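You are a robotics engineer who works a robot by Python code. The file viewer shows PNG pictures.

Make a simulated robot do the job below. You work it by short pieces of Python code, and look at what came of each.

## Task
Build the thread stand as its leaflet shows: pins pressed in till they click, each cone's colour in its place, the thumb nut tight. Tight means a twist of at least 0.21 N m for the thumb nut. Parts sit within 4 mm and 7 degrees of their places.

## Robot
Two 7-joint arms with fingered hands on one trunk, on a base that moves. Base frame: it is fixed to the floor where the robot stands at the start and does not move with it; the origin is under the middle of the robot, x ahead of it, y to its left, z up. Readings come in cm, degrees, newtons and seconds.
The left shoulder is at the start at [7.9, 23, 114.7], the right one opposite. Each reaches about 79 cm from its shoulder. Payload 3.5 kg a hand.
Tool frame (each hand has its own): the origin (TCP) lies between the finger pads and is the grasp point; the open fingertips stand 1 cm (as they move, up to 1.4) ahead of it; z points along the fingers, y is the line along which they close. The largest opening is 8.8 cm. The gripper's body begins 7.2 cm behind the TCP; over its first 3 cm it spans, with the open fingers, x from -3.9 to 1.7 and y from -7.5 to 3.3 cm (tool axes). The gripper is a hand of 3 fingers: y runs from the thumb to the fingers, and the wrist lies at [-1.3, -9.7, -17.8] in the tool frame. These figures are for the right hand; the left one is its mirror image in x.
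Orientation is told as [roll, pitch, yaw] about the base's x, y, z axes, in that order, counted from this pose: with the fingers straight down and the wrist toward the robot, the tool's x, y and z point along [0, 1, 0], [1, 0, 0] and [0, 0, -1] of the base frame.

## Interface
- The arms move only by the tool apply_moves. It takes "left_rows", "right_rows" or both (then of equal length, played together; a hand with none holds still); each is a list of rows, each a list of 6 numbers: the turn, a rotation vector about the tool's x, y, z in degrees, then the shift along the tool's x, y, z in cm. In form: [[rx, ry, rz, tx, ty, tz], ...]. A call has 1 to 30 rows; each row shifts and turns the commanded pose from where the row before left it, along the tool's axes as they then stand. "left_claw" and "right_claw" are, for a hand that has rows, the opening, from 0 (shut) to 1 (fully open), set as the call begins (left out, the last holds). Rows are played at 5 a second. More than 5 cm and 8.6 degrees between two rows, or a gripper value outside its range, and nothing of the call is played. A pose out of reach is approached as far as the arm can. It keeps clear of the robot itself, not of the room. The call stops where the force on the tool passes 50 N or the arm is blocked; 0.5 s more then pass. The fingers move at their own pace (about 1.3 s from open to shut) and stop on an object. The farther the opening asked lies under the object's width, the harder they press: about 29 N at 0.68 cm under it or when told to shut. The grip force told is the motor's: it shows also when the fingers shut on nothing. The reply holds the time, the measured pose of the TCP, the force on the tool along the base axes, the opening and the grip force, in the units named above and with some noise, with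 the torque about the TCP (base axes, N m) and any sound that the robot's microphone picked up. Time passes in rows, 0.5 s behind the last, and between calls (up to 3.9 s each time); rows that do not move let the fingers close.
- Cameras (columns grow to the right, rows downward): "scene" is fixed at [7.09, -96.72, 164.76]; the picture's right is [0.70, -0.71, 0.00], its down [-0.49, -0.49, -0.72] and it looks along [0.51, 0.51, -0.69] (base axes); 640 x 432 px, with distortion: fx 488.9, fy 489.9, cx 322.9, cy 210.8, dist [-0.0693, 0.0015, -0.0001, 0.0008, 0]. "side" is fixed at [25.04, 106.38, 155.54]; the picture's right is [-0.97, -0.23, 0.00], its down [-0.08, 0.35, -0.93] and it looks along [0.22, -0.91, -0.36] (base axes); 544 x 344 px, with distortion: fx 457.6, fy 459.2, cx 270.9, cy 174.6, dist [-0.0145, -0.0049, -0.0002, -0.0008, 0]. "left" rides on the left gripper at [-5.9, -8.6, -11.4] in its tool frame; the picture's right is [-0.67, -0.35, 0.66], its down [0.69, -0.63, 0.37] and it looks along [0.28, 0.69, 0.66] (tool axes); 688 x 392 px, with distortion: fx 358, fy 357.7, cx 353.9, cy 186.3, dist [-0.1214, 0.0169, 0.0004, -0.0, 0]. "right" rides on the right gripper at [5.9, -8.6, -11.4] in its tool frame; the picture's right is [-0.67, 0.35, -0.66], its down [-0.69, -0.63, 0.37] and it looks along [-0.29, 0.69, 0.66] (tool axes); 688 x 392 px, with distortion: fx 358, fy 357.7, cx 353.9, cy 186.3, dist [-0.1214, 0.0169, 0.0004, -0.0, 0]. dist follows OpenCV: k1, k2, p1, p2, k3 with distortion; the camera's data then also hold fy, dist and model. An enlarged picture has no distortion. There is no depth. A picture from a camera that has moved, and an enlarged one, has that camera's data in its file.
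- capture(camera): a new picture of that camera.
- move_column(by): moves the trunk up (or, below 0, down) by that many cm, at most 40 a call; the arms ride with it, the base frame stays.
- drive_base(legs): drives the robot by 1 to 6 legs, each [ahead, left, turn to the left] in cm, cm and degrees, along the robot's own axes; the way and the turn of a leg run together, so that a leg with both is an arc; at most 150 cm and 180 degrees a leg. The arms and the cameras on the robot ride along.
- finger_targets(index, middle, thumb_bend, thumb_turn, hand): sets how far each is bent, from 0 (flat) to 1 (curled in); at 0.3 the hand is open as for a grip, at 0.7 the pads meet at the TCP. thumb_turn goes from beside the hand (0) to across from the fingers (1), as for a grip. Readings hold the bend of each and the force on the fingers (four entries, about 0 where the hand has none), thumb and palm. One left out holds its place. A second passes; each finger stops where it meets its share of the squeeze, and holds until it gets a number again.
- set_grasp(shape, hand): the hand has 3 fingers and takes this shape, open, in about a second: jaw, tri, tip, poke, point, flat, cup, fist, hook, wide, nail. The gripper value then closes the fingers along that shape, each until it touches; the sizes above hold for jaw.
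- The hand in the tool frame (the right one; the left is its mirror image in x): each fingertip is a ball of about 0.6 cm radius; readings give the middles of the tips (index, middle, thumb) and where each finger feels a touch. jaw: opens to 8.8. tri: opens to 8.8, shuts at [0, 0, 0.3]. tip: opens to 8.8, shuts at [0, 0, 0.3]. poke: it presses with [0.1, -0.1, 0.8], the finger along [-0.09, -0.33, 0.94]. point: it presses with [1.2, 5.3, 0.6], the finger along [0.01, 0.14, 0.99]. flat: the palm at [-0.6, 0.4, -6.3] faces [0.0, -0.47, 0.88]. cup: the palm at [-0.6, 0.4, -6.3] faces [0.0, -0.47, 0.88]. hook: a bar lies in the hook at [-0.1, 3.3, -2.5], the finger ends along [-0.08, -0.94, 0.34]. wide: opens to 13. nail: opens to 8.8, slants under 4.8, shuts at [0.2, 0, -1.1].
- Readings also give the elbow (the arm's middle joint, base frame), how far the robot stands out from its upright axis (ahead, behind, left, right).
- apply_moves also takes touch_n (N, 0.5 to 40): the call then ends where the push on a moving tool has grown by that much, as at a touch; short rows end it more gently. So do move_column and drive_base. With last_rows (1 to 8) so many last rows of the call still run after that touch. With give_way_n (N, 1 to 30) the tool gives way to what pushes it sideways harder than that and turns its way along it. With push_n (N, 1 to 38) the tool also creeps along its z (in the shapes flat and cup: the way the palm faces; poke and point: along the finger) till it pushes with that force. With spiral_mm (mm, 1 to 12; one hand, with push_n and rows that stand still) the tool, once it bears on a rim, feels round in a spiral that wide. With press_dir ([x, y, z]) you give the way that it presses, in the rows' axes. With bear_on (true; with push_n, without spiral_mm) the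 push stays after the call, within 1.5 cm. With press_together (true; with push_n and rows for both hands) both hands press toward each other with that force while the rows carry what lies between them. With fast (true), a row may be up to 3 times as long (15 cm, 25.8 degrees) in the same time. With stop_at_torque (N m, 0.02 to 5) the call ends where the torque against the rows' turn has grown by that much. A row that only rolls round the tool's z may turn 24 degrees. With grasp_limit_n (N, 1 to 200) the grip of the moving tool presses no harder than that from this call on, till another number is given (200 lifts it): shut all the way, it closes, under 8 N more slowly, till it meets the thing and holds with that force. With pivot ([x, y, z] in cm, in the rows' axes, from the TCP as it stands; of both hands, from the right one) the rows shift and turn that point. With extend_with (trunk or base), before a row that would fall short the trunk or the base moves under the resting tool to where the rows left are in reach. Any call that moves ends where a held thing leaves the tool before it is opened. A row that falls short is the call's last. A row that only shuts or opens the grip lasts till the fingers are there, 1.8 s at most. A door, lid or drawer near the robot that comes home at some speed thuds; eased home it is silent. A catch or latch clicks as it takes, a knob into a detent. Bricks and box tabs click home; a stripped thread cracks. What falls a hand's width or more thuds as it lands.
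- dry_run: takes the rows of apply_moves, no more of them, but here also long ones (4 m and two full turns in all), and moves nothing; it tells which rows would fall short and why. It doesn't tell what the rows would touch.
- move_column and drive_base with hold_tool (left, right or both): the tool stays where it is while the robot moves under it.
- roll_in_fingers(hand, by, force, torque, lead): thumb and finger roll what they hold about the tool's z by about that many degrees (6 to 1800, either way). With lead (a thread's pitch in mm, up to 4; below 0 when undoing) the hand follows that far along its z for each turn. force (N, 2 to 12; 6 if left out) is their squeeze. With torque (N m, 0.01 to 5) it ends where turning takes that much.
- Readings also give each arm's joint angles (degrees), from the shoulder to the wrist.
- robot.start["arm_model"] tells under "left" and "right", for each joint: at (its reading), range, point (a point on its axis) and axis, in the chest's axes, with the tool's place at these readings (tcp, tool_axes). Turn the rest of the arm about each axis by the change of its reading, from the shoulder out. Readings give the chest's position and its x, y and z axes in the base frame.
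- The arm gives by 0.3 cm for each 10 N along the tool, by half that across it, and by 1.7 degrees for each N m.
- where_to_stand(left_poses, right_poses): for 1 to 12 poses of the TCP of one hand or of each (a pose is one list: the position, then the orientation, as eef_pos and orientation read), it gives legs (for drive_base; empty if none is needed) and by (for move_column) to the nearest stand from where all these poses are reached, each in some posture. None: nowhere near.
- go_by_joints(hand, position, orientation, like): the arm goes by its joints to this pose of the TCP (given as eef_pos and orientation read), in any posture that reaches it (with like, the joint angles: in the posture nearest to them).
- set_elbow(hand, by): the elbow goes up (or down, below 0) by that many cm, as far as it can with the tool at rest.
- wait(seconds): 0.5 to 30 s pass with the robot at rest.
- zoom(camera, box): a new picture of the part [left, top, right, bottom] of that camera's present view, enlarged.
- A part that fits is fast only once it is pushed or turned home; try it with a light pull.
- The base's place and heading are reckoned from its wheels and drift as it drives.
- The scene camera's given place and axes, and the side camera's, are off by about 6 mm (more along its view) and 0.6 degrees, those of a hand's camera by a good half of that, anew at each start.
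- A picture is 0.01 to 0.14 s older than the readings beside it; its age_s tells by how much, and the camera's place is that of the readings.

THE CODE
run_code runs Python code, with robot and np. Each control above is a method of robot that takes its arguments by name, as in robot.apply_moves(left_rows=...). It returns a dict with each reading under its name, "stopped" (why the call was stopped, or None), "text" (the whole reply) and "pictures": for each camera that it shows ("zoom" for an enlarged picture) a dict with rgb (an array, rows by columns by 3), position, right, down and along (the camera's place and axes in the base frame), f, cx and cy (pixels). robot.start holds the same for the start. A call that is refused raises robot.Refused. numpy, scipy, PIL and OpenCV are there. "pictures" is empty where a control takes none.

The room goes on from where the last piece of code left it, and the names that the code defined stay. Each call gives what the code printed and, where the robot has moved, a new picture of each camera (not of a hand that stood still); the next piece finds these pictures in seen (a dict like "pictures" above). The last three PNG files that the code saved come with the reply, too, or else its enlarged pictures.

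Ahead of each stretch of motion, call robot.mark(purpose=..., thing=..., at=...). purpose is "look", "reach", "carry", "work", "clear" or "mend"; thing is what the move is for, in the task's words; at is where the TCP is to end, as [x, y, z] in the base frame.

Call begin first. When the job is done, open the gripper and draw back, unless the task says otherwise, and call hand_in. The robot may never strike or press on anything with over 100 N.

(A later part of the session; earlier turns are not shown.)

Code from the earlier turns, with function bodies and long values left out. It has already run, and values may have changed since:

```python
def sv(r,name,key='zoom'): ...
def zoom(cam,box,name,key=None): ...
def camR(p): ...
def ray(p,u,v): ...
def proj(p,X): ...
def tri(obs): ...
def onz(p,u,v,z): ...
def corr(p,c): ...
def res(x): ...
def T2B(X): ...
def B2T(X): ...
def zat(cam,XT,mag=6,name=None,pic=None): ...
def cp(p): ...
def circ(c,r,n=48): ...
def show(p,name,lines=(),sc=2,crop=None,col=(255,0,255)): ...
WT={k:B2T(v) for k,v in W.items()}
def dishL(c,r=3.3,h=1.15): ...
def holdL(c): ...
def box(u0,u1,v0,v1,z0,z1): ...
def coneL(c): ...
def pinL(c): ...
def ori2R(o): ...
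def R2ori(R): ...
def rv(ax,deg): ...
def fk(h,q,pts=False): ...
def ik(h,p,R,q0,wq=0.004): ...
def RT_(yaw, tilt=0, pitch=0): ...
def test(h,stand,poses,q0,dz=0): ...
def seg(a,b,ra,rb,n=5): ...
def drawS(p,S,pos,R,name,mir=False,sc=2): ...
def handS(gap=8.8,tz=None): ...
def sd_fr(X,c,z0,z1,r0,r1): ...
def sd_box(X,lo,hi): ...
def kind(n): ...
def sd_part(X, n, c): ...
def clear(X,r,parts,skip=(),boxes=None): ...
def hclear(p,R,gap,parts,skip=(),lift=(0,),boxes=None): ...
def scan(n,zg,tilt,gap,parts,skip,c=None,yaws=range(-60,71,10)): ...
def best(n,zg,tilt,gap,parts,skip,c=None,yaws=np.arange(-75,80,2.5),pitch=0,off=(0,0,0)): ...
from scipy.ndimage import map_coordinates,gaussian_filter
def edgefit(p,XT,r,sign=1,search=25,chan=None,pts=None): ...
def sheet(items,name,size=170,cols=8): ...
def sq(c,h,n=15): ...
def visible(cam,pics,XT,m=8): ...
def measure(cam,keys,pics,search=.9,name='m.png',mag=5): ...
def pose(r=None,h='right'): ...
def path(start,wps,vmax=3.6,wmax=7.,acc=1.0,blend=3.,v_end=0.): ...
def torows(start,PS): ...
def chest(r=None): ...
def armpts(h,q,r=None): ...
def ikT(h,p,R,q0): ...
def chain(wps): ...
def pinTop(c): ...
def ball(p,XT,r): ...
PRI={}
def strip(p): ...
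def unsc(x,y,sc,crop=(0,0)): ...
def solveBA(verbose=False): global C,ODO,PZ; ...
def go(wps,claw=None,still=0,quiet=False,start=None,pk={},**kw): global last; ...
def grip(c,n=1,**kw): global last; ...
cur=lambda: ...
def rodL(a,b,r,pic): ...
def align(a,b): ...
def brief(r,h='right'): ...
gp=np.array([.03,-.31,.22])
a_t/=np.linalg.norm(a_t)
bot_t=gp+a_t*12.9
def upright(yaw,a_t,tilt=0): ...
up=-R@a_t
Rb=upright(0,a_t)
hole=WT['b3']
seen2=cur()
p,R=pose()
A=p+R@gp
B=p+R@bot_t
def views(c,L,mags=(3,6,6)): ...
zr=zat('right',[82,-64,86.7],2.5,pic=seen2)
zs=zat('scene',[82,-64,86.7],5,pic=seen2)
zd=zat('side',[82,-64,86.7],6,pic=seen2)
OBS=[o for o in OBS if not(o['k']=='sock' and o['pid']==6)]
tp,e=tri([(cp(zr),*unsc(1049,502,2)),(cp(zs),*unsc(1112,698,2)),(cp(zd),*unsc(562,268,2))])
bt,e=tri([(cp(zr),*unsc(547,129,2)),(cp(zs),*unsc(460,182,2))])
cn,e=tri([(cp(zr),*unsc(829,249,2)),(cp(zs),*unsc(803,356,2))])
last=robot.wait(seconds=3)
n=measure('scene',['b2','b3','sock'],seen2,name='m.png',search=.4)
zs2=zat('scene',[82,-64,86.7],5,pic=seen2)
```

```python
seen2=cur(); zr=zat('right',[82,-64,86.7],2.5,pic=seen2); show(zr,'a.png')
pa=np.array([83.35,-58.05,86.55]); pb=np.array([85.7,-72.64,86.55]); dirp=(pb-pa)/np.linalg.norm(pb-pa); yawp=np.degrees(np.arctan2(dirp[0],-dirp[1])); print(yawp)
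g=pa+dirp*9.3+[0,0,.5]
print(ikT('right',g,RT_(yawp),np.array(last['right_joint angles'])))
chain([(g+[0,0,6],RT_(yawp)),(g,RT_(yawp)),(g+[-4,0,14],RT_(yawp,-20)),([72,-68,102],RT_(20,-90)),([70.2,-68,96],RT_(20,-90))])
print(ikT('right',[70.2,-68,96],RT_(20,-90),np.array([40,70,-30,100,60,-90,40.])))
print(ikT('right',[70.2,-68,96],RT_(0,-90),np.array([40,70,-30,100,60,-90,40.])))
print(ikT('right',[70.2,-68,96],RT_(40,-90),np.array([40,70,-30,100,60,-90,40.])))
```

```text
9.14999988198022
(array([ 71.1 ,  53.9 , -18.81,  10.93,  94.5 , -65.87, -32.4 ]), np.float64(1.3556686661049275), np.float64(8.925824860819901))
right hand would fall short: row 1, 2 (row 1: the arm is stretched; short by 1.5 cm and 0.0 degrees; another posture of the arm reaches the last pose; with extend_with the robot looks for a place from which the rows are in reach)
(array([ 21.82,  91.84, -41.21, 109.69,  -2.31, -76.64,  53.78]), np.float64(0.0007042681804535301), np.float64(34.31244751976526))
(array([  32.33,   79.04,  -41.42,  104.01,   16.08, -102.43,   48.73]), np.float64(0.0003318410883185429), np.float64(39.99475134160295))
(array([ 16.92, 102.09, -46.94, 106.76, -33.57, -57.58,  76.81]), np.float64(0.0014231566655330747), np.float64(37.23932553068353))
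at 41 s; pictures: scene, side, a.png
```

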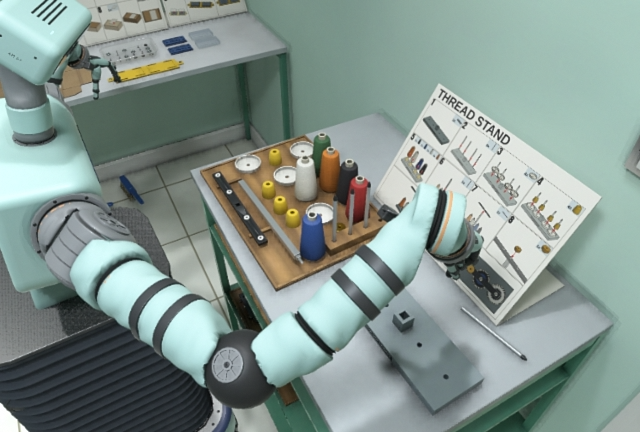

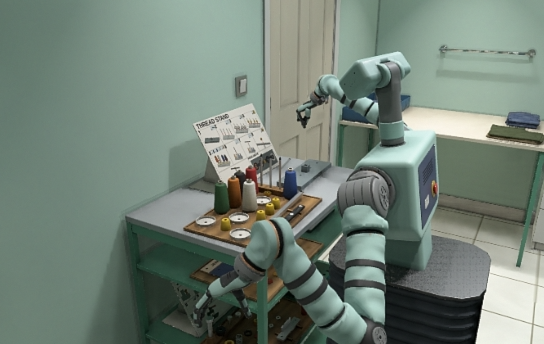

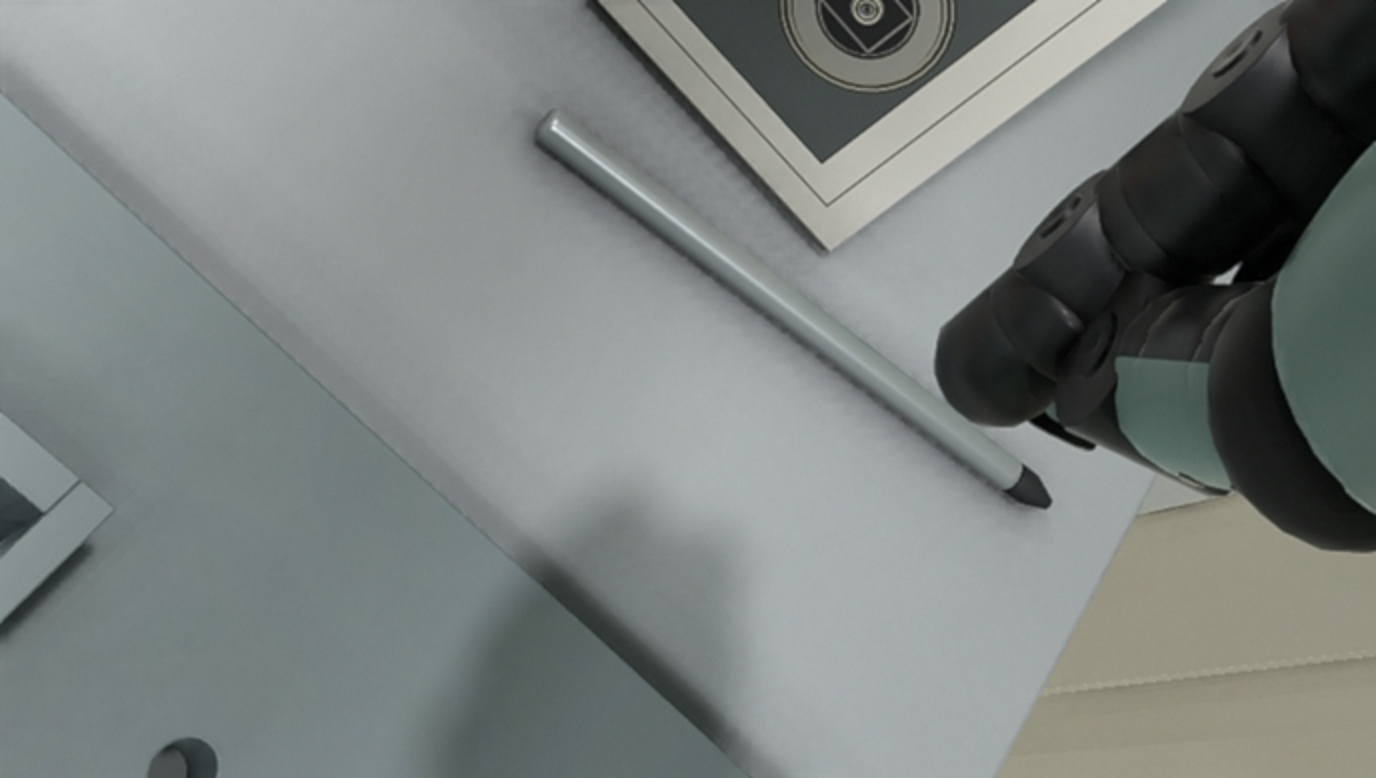

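```python
chain([(g+[0,0,6],RT_(yawp)),(g,RT_(yawp))])
print(B2T(np.r_[last['robot x, y, heading'][:2],0]))
poses=[('fallen',g,RT_(yawp)),('b3',[70.2,-68,96],RT_(20,-90)),('pin2',[78,-32.3,97],RT_(-35,90)),('pin0',[70,-32.3,97],RT_(-25,90)),('b2',[70.2,-61,97],RT_(-65,90)),('b0',[70.2,-43.7,97],RT_(-60,90)),
('dishD',[80.6,.6,88.2],RT_(-45,19)),('dishC',[66,2.7,88.2],RT_(25,19)),('dishB',[72.3,-6.6,88.2],RT_(-30,19)),
('dishA',[72.4,-22.5,88.2],RT_(-42,19)),('dishA2',[72.4,-22.5,88.2],RT_(52,19)),('d_b0',[70,-43.7,89.5],RT_(-15,19)),('h0',[66,-21,89.7],RT_(-30,20)),('h0b',[66,-21,89.7],RT_(12,20)),('h1',[65.7,-16,89.7],RT_(-15,20)),
('mast',[61.5,-19,88.7],RT_(0,10)),('mastP',[70,-55.8,106],RT_(20,-80)),('bar',[57.3,-10.9,88.5],RT_(0)),('barP',[70,-55.8,122],RT_(0)),('nut',[73.6,-28.8,88],RT_(-10))]
for st_,dz in [((21,-13,0),0)]:
    print(st_,dz)
    for o in test('right',st_,poses,np.array([60,45,-45,100,70,-90,90.]),dz): print('  ',o[0],o[1].round(),round(o[2],2),round(o[3]),o[4].round())
```

```text
right hand would fall short: row 1, 2 (row 1: the arm is stretched; short by 1.5 cm and 0.0 degrees; the last pose is in reach with the trunk moved by -5.0 cm; with extend_with the robot looks for a place from which the rows are in reach)
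[ 18.78 -10.07   0.  ]
(21, -13, 0) 0
   fallen [ 59.  57. -15.  34.  94. -73. -15.] 0.0 32 [ 50. -57. 105.]
   b3 [ 41.  97. -66. 118.   3. -88.  63.] 0.0 26 [ 35. -66. 114.]
   pin2 [ 17.  17.   3. 116.  43. -37.  88.] 0.0 28 [ 34. -45.  83.]
   pin0 [  5.  24.   4. 126.  65. -38.  76.] 0.0 18 [ 28. -49.  84.]
   b2 [  4.  18.  37. 116.  55. -38.  80.] 0.0 28 [ 27. -48.  83.]
   b0 [  2.   2.  16. 133.  25. -42.  93.] 0.0 11 [ 26. -39.  81.]
   dishD [  85.   -8.  -52.   48.   51. -112.  150.] 0.0 15 [ 55. -22. 104.]
   dishC [ 69.  14. -57.  98.  61. -88.  92.] 0.0 37 [ 55. -35.  98.]
   dishB [  55.    1.  -41.   97.   45. -135.  139.] 0.0 24 [ 50. -31.  91.]
   dishA [  38.    6.  -22.  115.   40. -142.  128.] 0.0 22 [ 45. -36.  86.]
   dishA2 [ 51.  39. -28.  95. 104. -90.  24.] 0.0 49 [ 50. -51.  96.]
   d_b0 [ 23.  74. -14. 122.  72. -74.  88.] 0.0 22 [ 36. -65. 103.]
   h0 [  58.   40.  -53.  131.   78. -140.  167.] 0.0 5 [ 52. -50.  98.]
   h0b [ 50.  52. -42. 129.  70. -87.  94.] 0.0 15 [ 48. -56.  99.]
   h1 [  55.   33.  -49.  128.   68. -128.  143.] 0.0 16 [ 52. -47.  95.]
   mast [  59.   44.  -56.  137.   73. -122.  133.] 0.0 7 [ 52. -51.  99.]
   mastP [  54.   94.  -50.  137.   43. -109.   52.] 0.0 7 [ 38. -65. 116.]
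   bar [  94.   27.  -85.  128.   92. -126.  164.] 0.0 8 [ 60. -38. 111.]
   barP [  80.   92.  -24.   89.  129. -119.   59.] 0.0 35 [ 40. -64. 120.]
   nut [  61.   51.  -50.  115.   72. -112.  112.] 0.0 29 [ 51. -54. 102.]
at 43 s; pictures: scene, side
```

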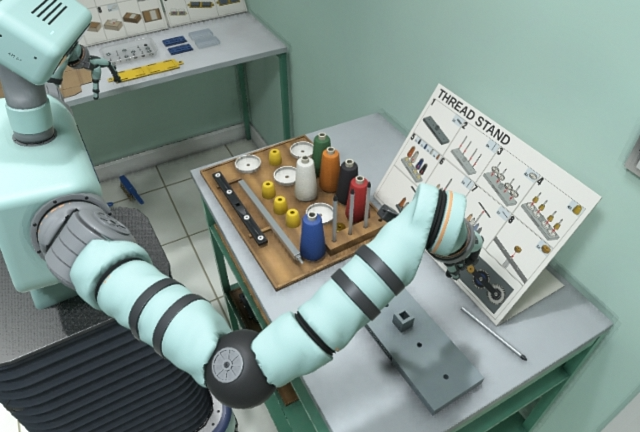

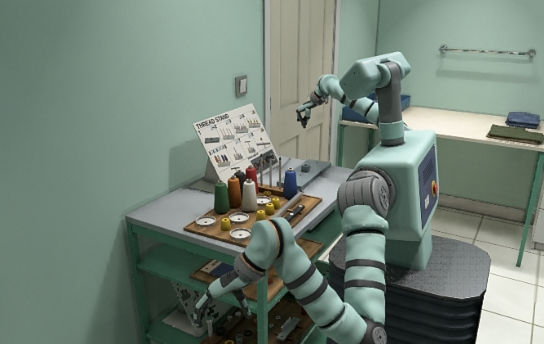

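```python
robot.mark(purpose='mend',thing='pin',at=list(T2B(g)))
last=robot.drive_base(legs=[[1.9,-3.2,0.]]); print(B2T(np.r_[last['robot x, y, heading'][:2],0]),last['robot x, y, heading'],last['stopped'])
last=robot.set_grasp(shape='jaw',hand='right')
go([(g+[-1.5,0,9],RT_(yawp),None,3),(g+[0,0,3.0],RT_(yawp),1.8)],claw=0.24,pk=dict(vmax=3.))
seen2=cur(); p,R=pose(); tips=np.array(last['right_fingertips'])@R.T+p
V=views(g+[0,0,1],lambda z:rodL(pa,pb,.4,z)+[ball(z,t,.5) for t in tips],(2.2,5,6))
```

```text
[ 21.18 -13.22   0.  ] [17.05, -18.23, -14.2] None
rows 11 miss [ 0.19 -0.05 -0.15] [0.1 0.1 0.1]
t 49.3 stop None | T [ 85.02 -67.28  89.9 ] ori [0.1 0.1 9.2] F [-0.5  0.2 -1.3] M [0.01 0.02 0.02] gap 2.0 grip 0.1 
   tips [[0.54, 1.61, 0.42], [-0.9, 1.63, 0.28], [0.02, -1.69, 0.18]] ff [0.0, 0.0, 0.0, 0.0, 0.1, 0.0] 
   q [58.3, 58.8, -12.0, 40.3, 91.9, -77.8, -8.9] elbow [ 49. -59. 106.] chest z 112.33
   touch None meanF None
at 49 s; pictures: scene, right, left, side, a.png, b.png, c.png
```

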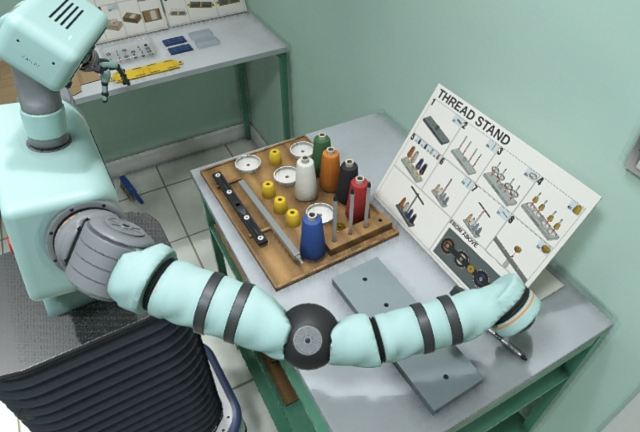

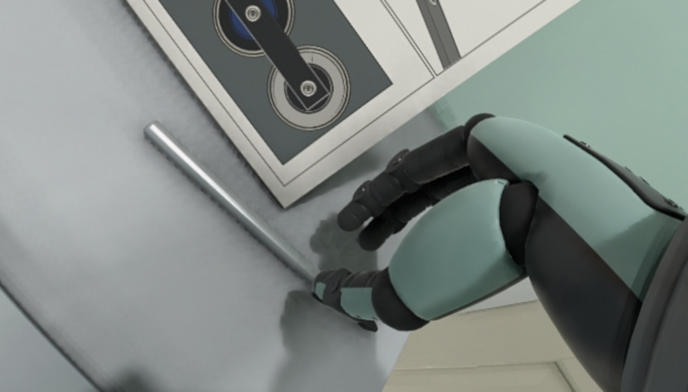

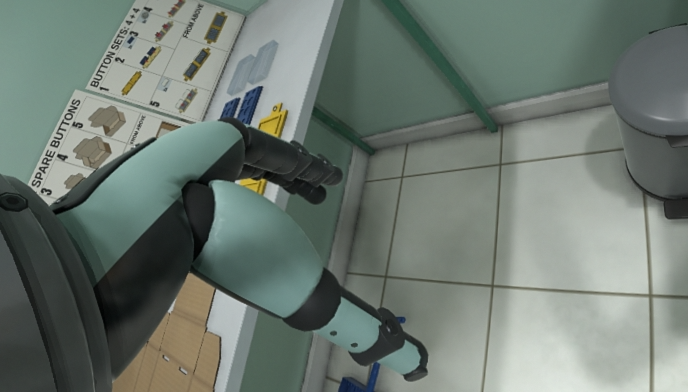

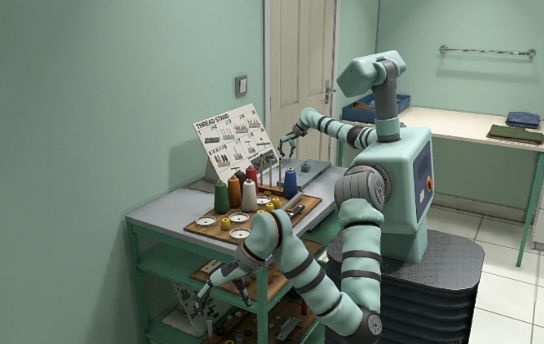

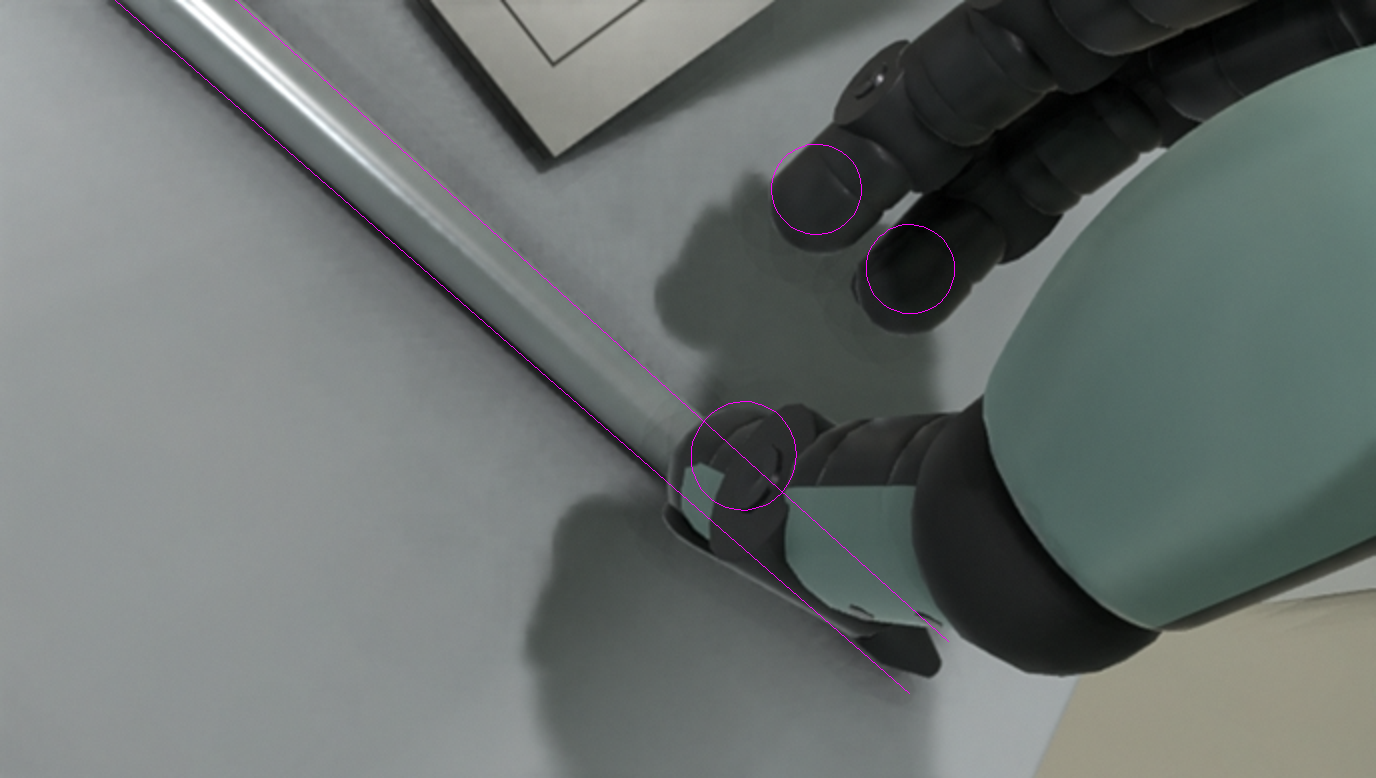

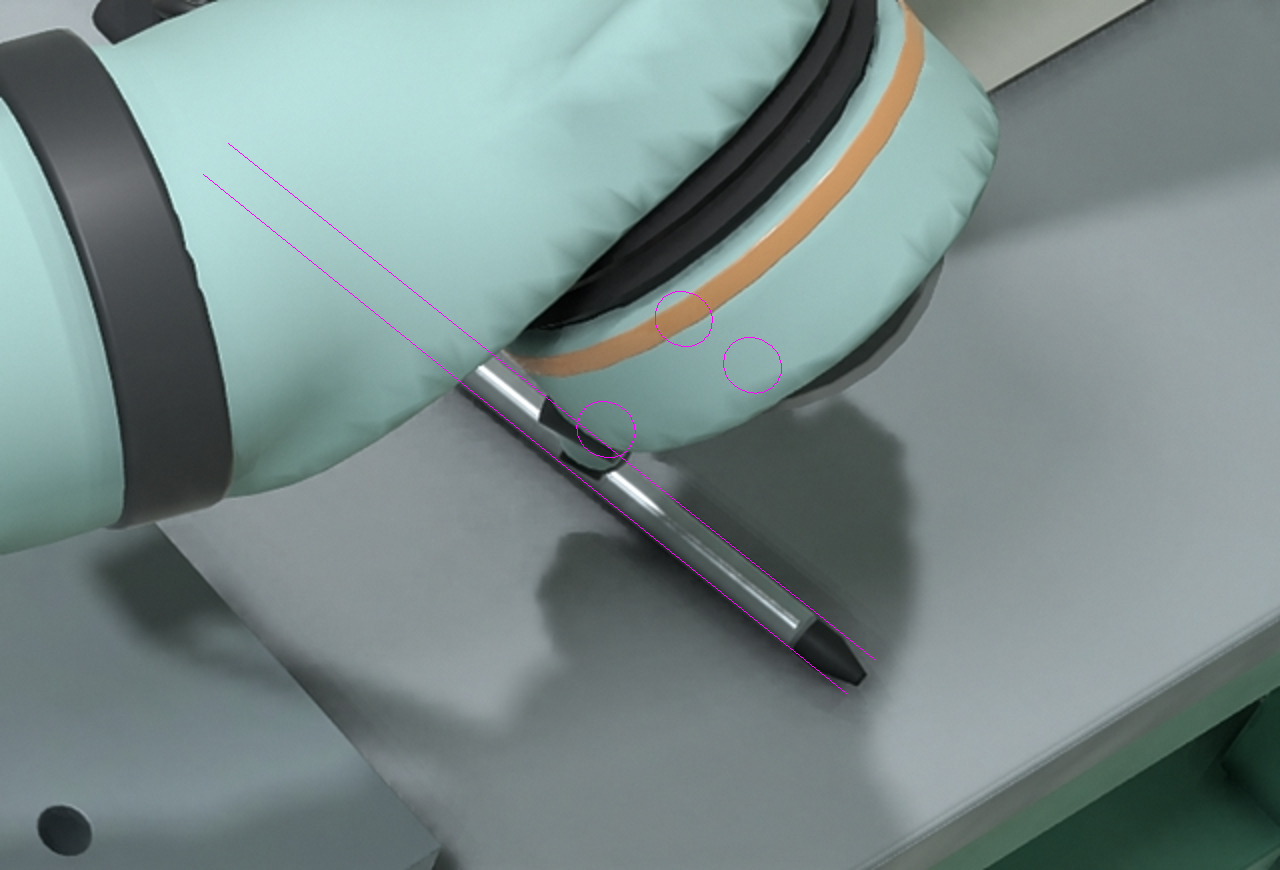

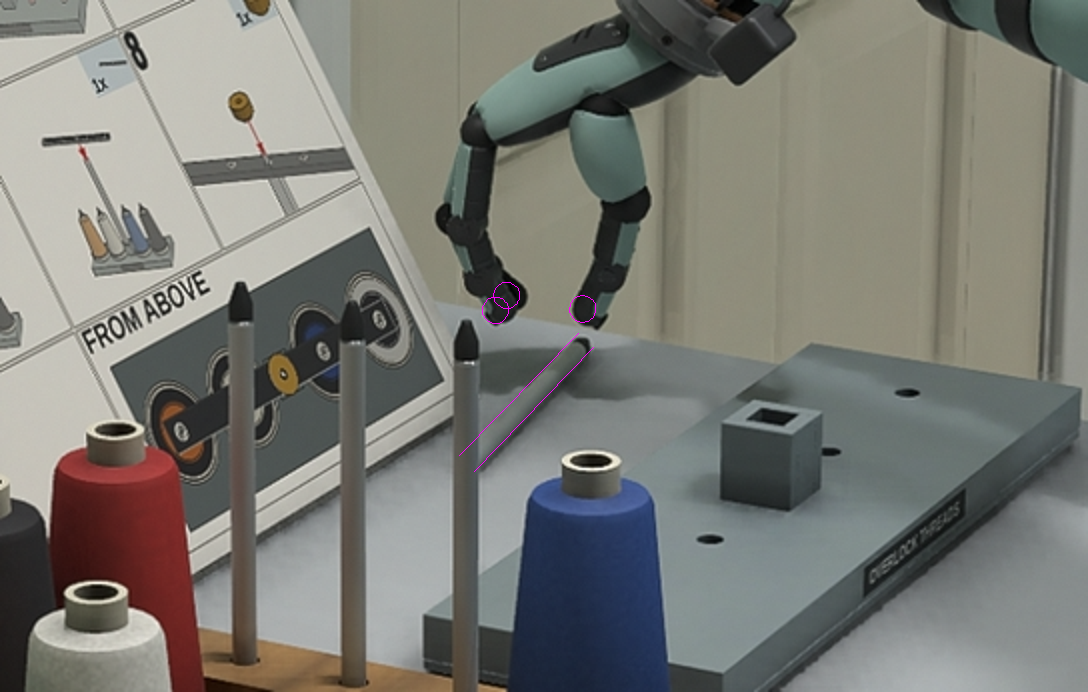

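```python
z=V['right']
for k,t,uv_ in [('tipI2',tips[0],unsc(821,199,2)),('tipM2',tips[1],unsc(909,282,2))]:
    WT[k]=t.copy(); PRI[k]=(t+[0,0,.08],np.array([.05,.05,.1])); OBS.append(dict(k=k,cam='right',p=strip(z),uv=uv_,ep=1,pid=6,sig=2))
for k in ['tipI','tipM','tipT']: PRI[k]=(PRI[k][0],np.array([.06,.06,.1]))
solveBA(['b3','b0'])
R=RT_(yawp); go([(g+[-.05,0,1.2],R,.6,.3),(g+[-.05,0,-.6],R,.25)],touch_n=2.0)
```

```text
b0 [ 70.23 -43.64  88.41] moved [0.02 0.05 0.04] sd [0.06 0.06 0.09]
b3 [ 70.27 -67.99  88.4 ] moved [0.03 0.05 0.04] sd [0.08 0.09 0.09]
rms 0.44 worst [('white', 'scene', 0, 2.4), ('h2', 'left', -2, 2.0), ('pin3', 'side', 0, 1.8), ('pin2', 'right', -1, 1.7)]
right cam [-0.28  0.05  0.13 -0.15 -0.06 -0.46] sd [0.05 0.05 0.08 0.13 0.11 0.1 ] last pose [ 0.01  0.    0.03 -0.01  0.05  0.01]
rows 11 miss [-0.19 -0.06  0.63] [0.1 0.1 0.1]
t 52.0 stop stopped in row 11 (right hand): the force on the tool changed by as much as was asked; the commanded pose now lies on the row's line, as far along as the tool got | T [ 84.59 -67.29  87.08] ori [0.1 0.1 9.2] F [-0.5  0.3  0.9] M [ 0.02 -0.01  0.  ] gap 2.11 grip 0.1 
   tips [[0.48, 1.75, 0.4], [-0.9, 1.63, 0.28], [0.02, -1.69, 0.18]] ff [0.0, 0.1, 0.1, 0.0, 0.0, 0.0] 
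   q [55.6, 57.4, -11.5, 39.9, 91.1, -74.4, -11.4] elbow [ 49. -58. 104.] chest z 112.33
   >> stopped in row 11 (right hand): the force on the tool changed by as much as was asked; the commanded pose now lies on the row's line, as far along as the tool got
   touch None meanF None
at 52 s; pictures: scene, right, side
```

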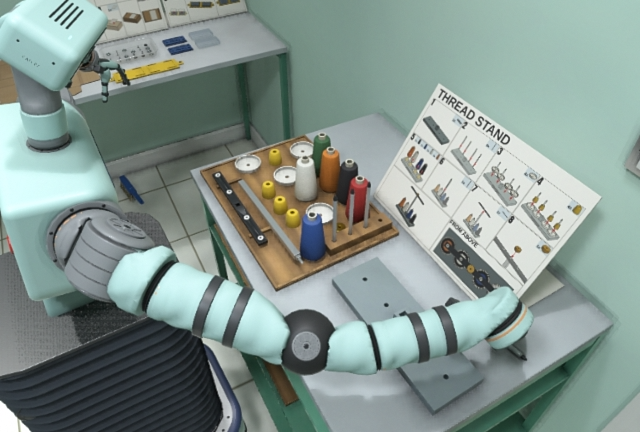

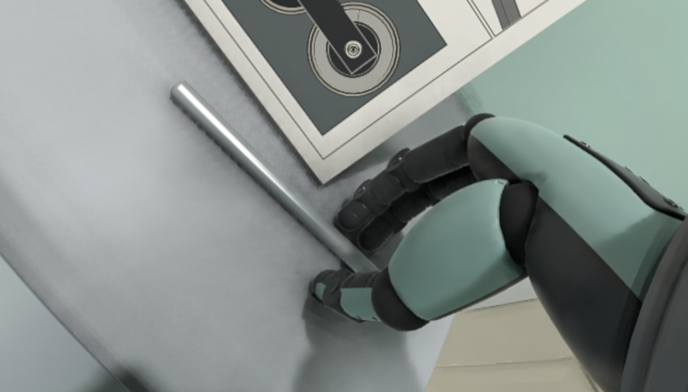

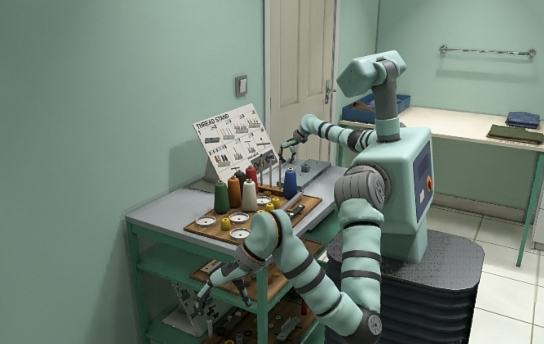

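```python
grip(0,3,grasp_limit_n=10,push_n=2.5)
seen2=cur(); p,R=pose(); z=zat('right',p,3,pic=seen2); show(z,'a.png')
```

```text
t 53.8 stop None | T [ 84.59 -67.28  87.08] ori [0.1 0.1 9.2] F [1.1 0.2 1.7] M [0.03 0.02 0.02] gap 0.29 grip 4.5 
   tips [[0.64, 0.5, 0.29], [-1.0, 0.59, 0.33], [-0.01, -1.01, 0.2]] ff [3.1, 2.2, 0.0, 0.0, 4.9, 0.1] 
   q [55.7, 57.3, -11.5, 39.6, 91.0, -74.4, -11.6] elbow [ 49. -58. 104.] chest z 112.33
   touch [[0.64, 0.15, 0.53], [-1.0, 0.12, 0.51], [0.05, -0.73, 0.36]] meanF [ 0.06 -0.11  2.32]
at 54 s; pictures: scene, right, side, a.png
```

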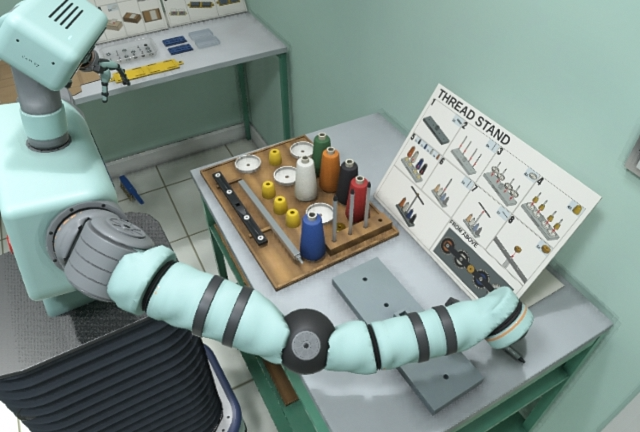

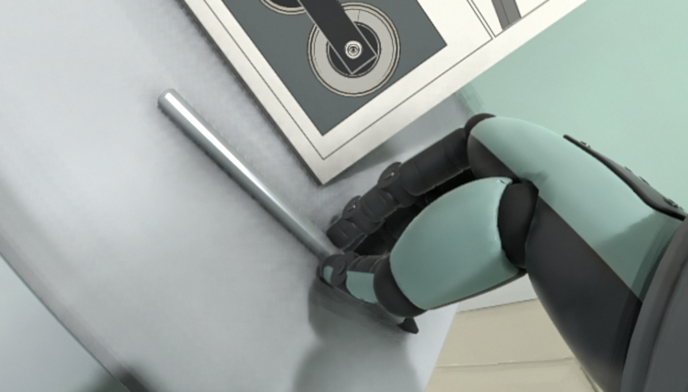

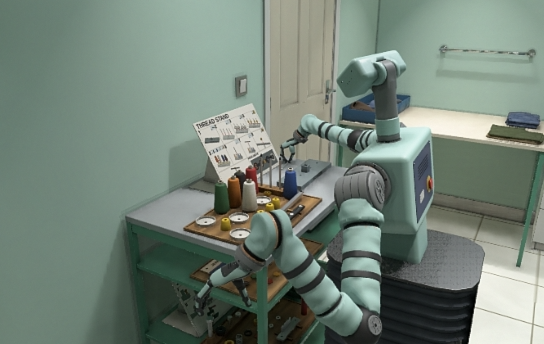

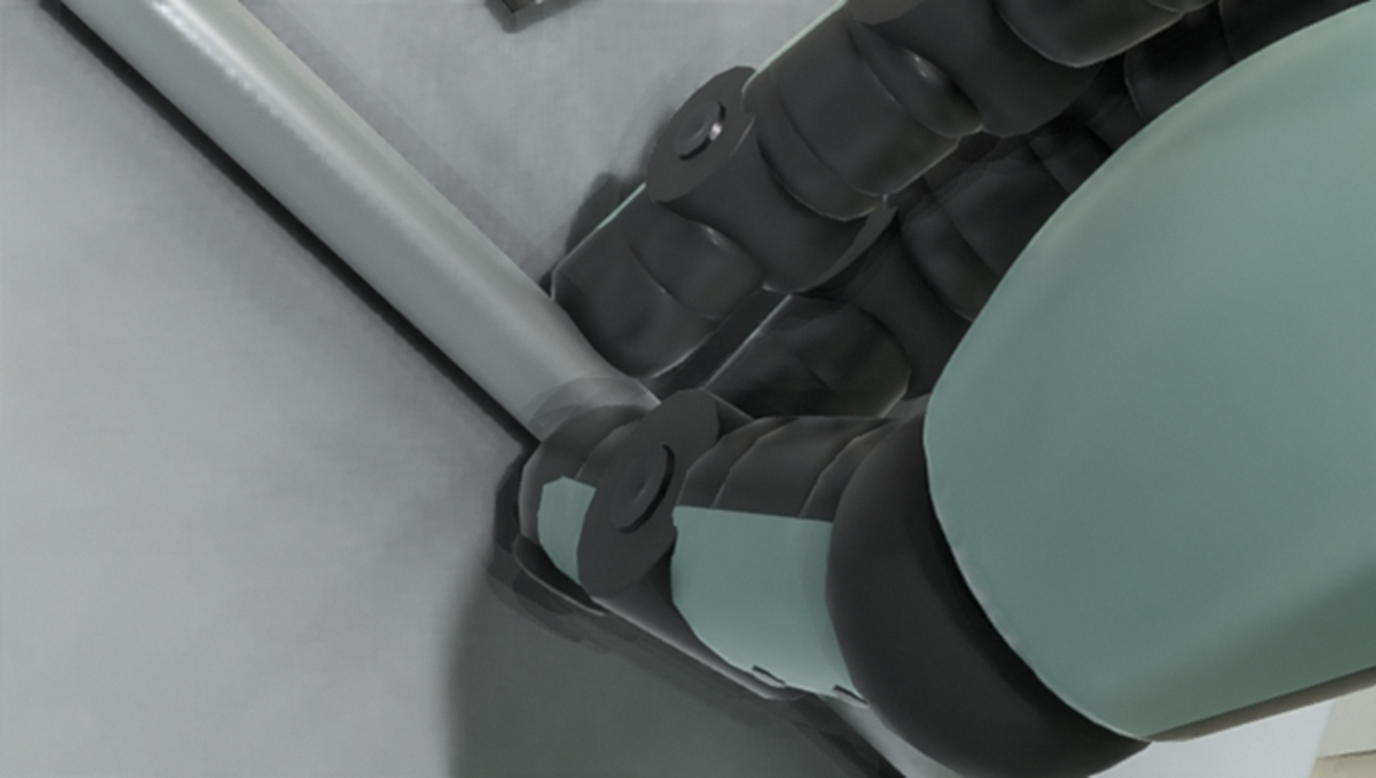

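```python
p,R=pose(); go([(p+[0,0,.8],R,.3)],still=2)
for i in range(2):
    last=robot.wait(seconds=1.5); print(last['right_fingertips'],last['right_touch'],last['right_finger forces'],last['right_mean force'],last['stopped'])
seen2=cur(); p,R=pose(); z=zat('right',p,3,pic=seen2); show(z,'a.png'); z=zat('side',p,6,pic=seen2); show(z,'b.png')
```

```text
rows 5 miss [-0.01  0.02 -0.15] [-0.  0. -0.]
t 55.1 stop stopped in row 5 (right hand): the held thing left the tool; the commanded pose is now the measured one | T [ 84.59 -67.26  87.73] ori [0.1 0.1 9.2] F [ 0.5 -0.3 -0.1] M [ 0.    0.   -0.01] gap 0.0 grip 10.3 
   tips [[0.37, 0.18, 0.25], [-0.9, 0.17, 0.15], [-0.11, -0.53, 0.14]] ff [0.0, 0.0, 0.0, 0.1, 0.0, 0.0] 
   q [55.7, 57.9, -11.4, 40.6, 91.3, -75.2, -10.6] elbow [ 49. -59. 104.] chest z 112.33
   >> stopped in row 5 (right hand): the held thing left the tool; the commanded pose is now the measured one
   touch None meanF [-0.42  0.2  -0.37]
Traceback (most recent call last):
  File "code45", line 4, in <module>
    last=robot.wait(seconds=1.5); print(last['right_fingertips'],last['right_touch'],last['right_finger forces'],last['right_mean force'],last['stopped'])
                                                                 ~~~~^^^^^^^^^^^^^^^
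KeyError: 'right_touch'
at 57 s; pictures: scene, right, side
```

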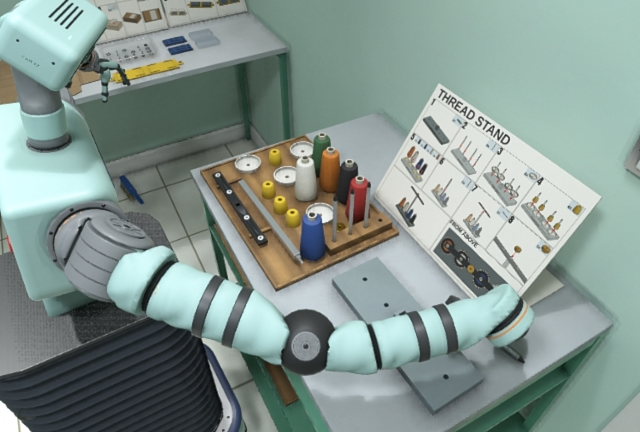

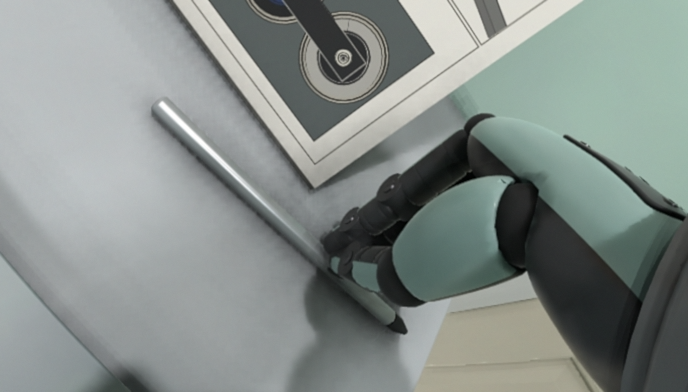

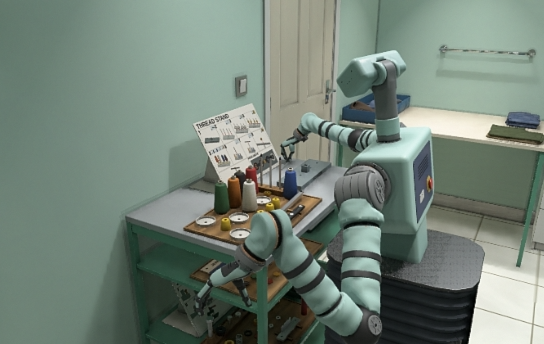

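```python
p,R=pose(); go([(p+[0,-.4,1.8],R,1.)],quiet=True)
last=robot.set_grasp(shape='nail',hand='right'); brief(last)
grip(0.22,1,grasp_limit_n=5)
seen2=cur(); p,R=pose(); tips=np.array(last['right_fingertips'])@R.T+p
V=views(p+[0,0,-1.5],lambda z:rodL(pa,pb,.4,z)+[ball(z,t,.5) for t in tips],(1.6,5,6))
```

```text
rows 3 miss [ 0.05  0.01 -0.18] [-0.  0. -0.]
t 58.4 stop None | T [ 84.65 -67.63  89.39] ori [0.1 0.1 9.2] F [-0.2 -0.6 -0.6] M [-0.    0.01 -0.01] gap 7.82 grip 0.1 
   tips [[0.1, 4.66, 0.29], [-0.7, -0.43, -3.99], [0.01, -4.64, 0.3]] ff [0.0, 0.1, 0.0, 0.1, 0.1, 0.1] 
   q [57.4, 58.9, -11.3, 40.3, 91.9, -77.6, -9.7] elbow [ 49. -59. 105.] chest z 112.33
   touch None meanF None
t 60.8 stop None | T [ 84.65 -67.63  89.39] ori [0.1 0.1 9.2] F [-0.3  0.3  0. ] M [-0.    0.01  0.  ] gap 2.06 grip 0.1 
   tips [[0.15, 1.53, -1.09], [-0.65, -0.31, -4.0], [0.15, -1.65, -1.26]] ff [0.0, 0.1, 0.0, 0.0, 0.0, 0.0] 
   q [57.4, 58.9, -11.3, 40.3, 91.9, -77.6, -9.7] elbow [ 49. -59. 105.] chest z 112.33
   touch None meanF [ 0.04 -0.01 -0.05]
at 61 s; pictures: scene, right, side, a.png, b.png, c.png
```

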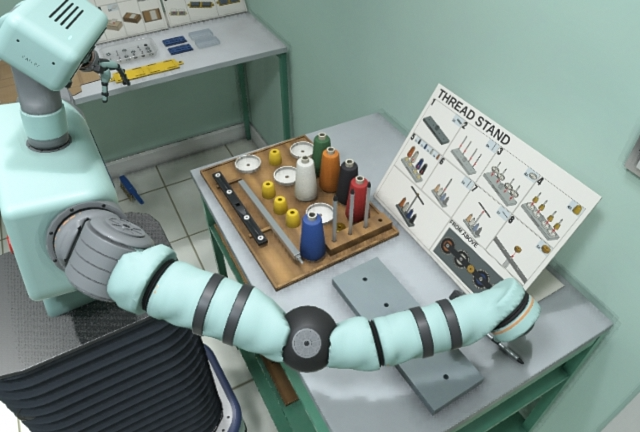

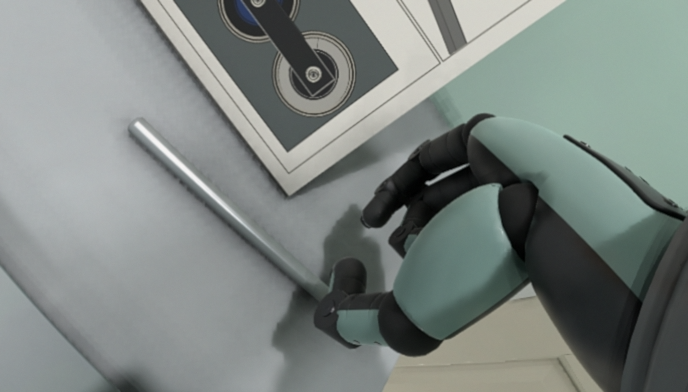

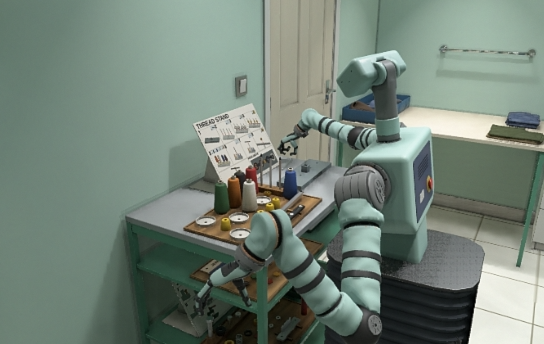

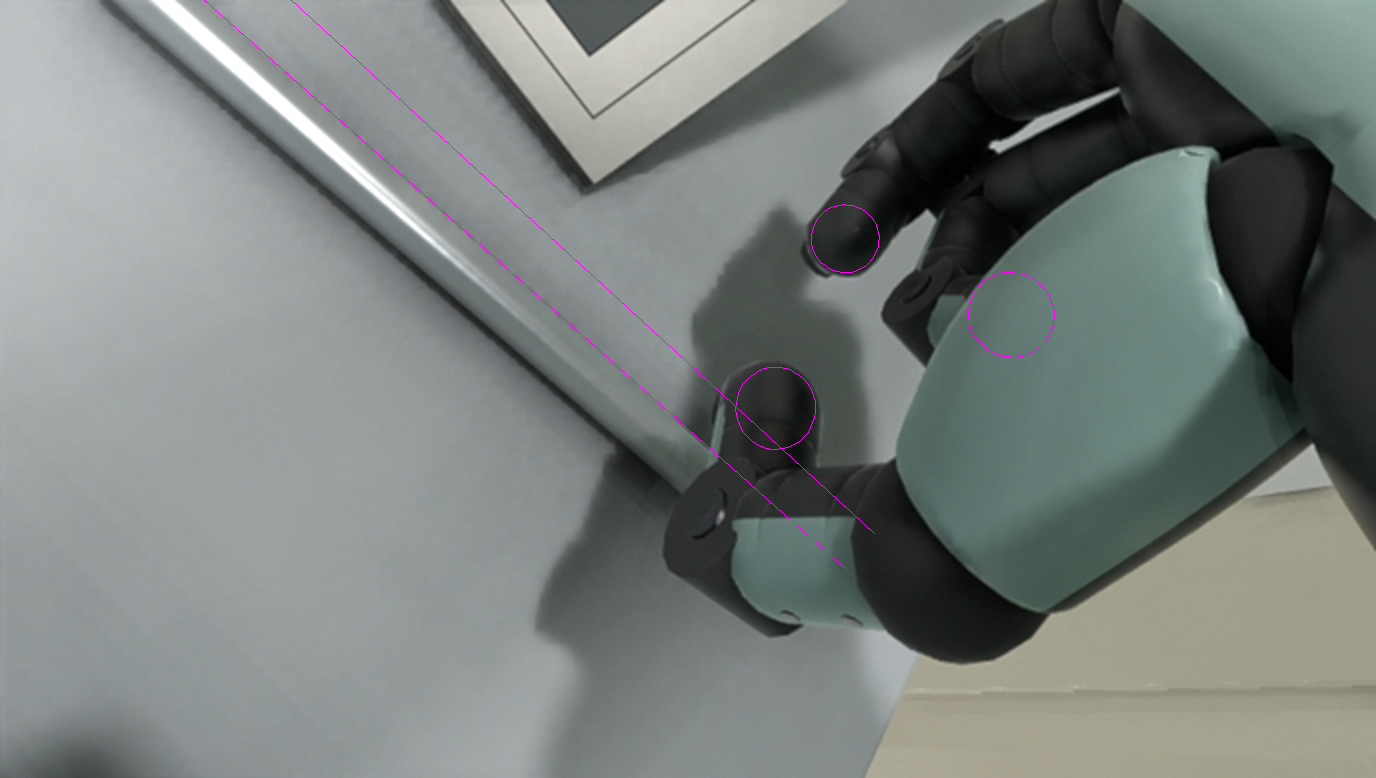

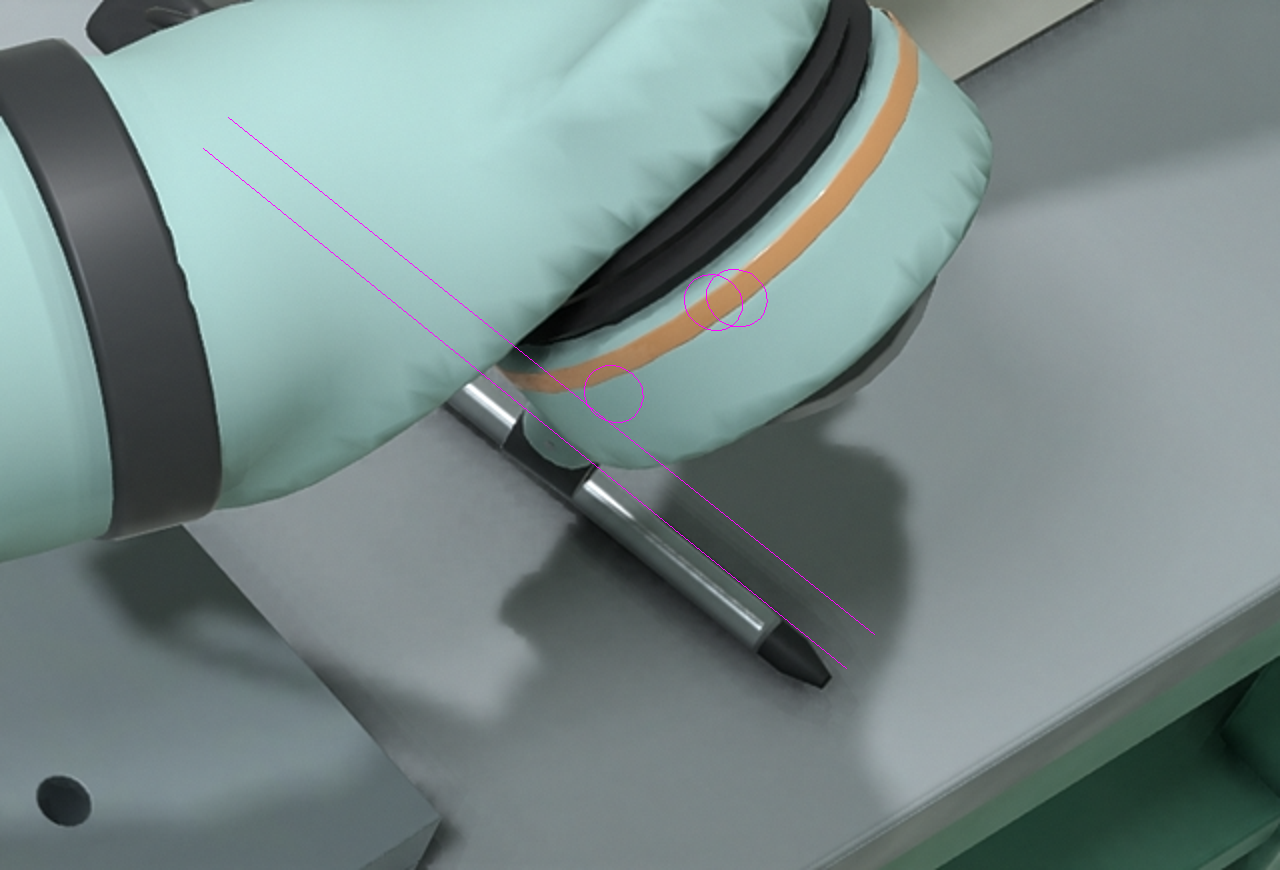

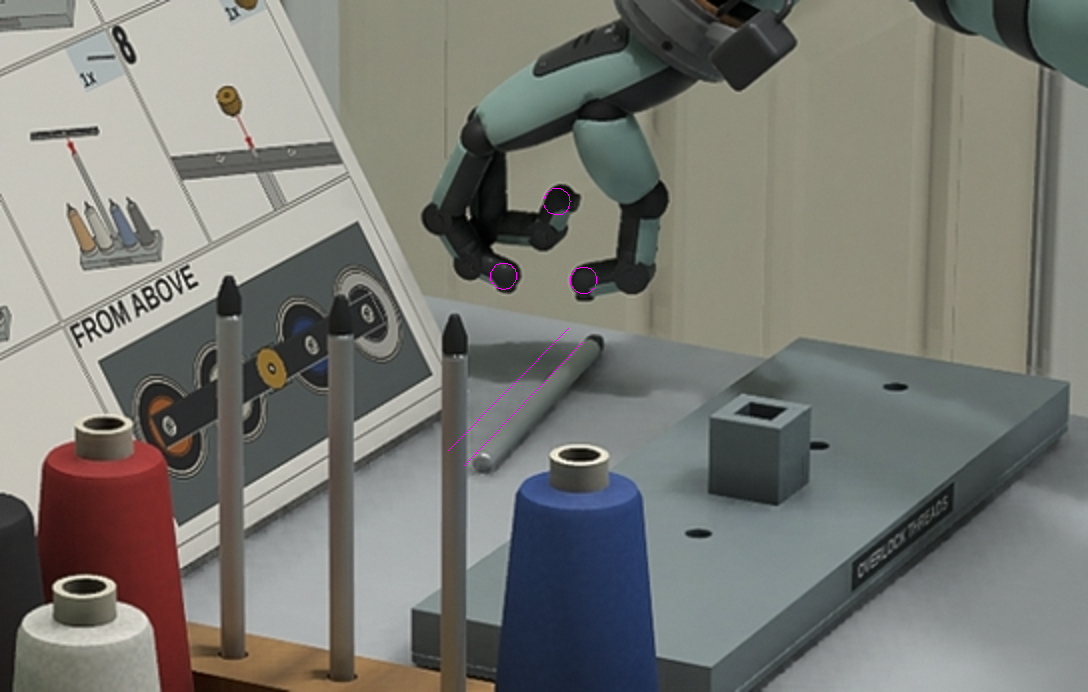

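```python
def rodfit(pic,a,b,r=.4,search=1.5,frac=(.05,.95),n=25,sign=None):
    """find the rod's two edges across its predicted image line; returns rays' plane normal (table frame) and image points"""
    q=cp(pic); g=gaussian_filter(np.sqrt(np.asarray(pic['rgb']).astype(float).mean(2)+4),1.0); a=np.array(a,float); b=np.array(b,float)
    X=a+(b-a)*np.linspace(*frac,n)[:,None]; uv=proj(q,T2B(X)); t=uv[-1]-uv[0]; t/=np.linalg.norm(t); nn=np.array([-t[1],t[0]])
    s=np.array([np.abs((proj(q,T2B(l[0]))-proj(q,T2B(x)))@nn)/r for x in X for l in [rodL(x,x+(b-a)*.01,r,pic)[0]]])
    H,Wd=g.shape; lin=np.linspace(-1,1,n)
    def E(P): 
        f=lambda Q:map_coordinates(g,[Q[...,1],Q[...,0]],order=1,mode='nearest'); ok=(P[...,0]>2)&(P[...,0]<Wd-3)&(P[...,1]>2)&(P[...,1]<H-3)
        return np.minimum(np.abs(f(P+nn*1.5)-f(P-nn*1.5)),1.5)*ok
    best=(0,0)
    for R_,st_ in [(search,.04),(.06,.005)]:
        d0,d1=np.meshgrid(best[0]+np.arange(-R_,R_+1e-9,st_),best[1]+np.arange(-R_,R_+1e-9,st_)); d0=d0.ravel(); d1=d1.ravel()
        off=d0[:,None]*(1-lin)/2+d1[:,None]*(1+lin)/2
        sc=sum(np.sqrt(E(uv[None]+((off+k*r)*s)[...,None]*nn).mean(1)) for k in(-1,1)); i=np.argmax(sc); best=(d0[i],d1[i])
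    P0=uv[0]+best[0]*s[0]*nn; P1=uv[-1]+best[1]*s[-1]*nn; o,r0=ray(q,*P0); _,r1=ray(q,*P1); N=np.cross(r0,r1); N/=np.linalg.norm(N)
    return B2T(o),B2T(N),best
def lying():
    z=zat('right',(pa+pb)/2+[-1,2,0],1.5,pic=seen2); o,N,bst=rodfit(z,pa,pb,frac=(.05,.6))
    f=lambda x:x-np.array([1,0,0])*((x-o)@N)/N[0]
    return z,f(pa),f(pb)
z,pa,pb=lying(); print(pa,pb)
last=robot.wait(seconds=1.5); z,pa,pb=lying(); print(pa,pb); show(z,'a.png',rodL(pa,pb,.4,z))
```

```text
[ 82.18 -58.05  86.55] [ 84.45 -72.64  86.55]
[ 82.16 -58.05  86.55] [ 84.53 -72.64  86.55]
at 62 s; pictures: scene, side, a.png
```

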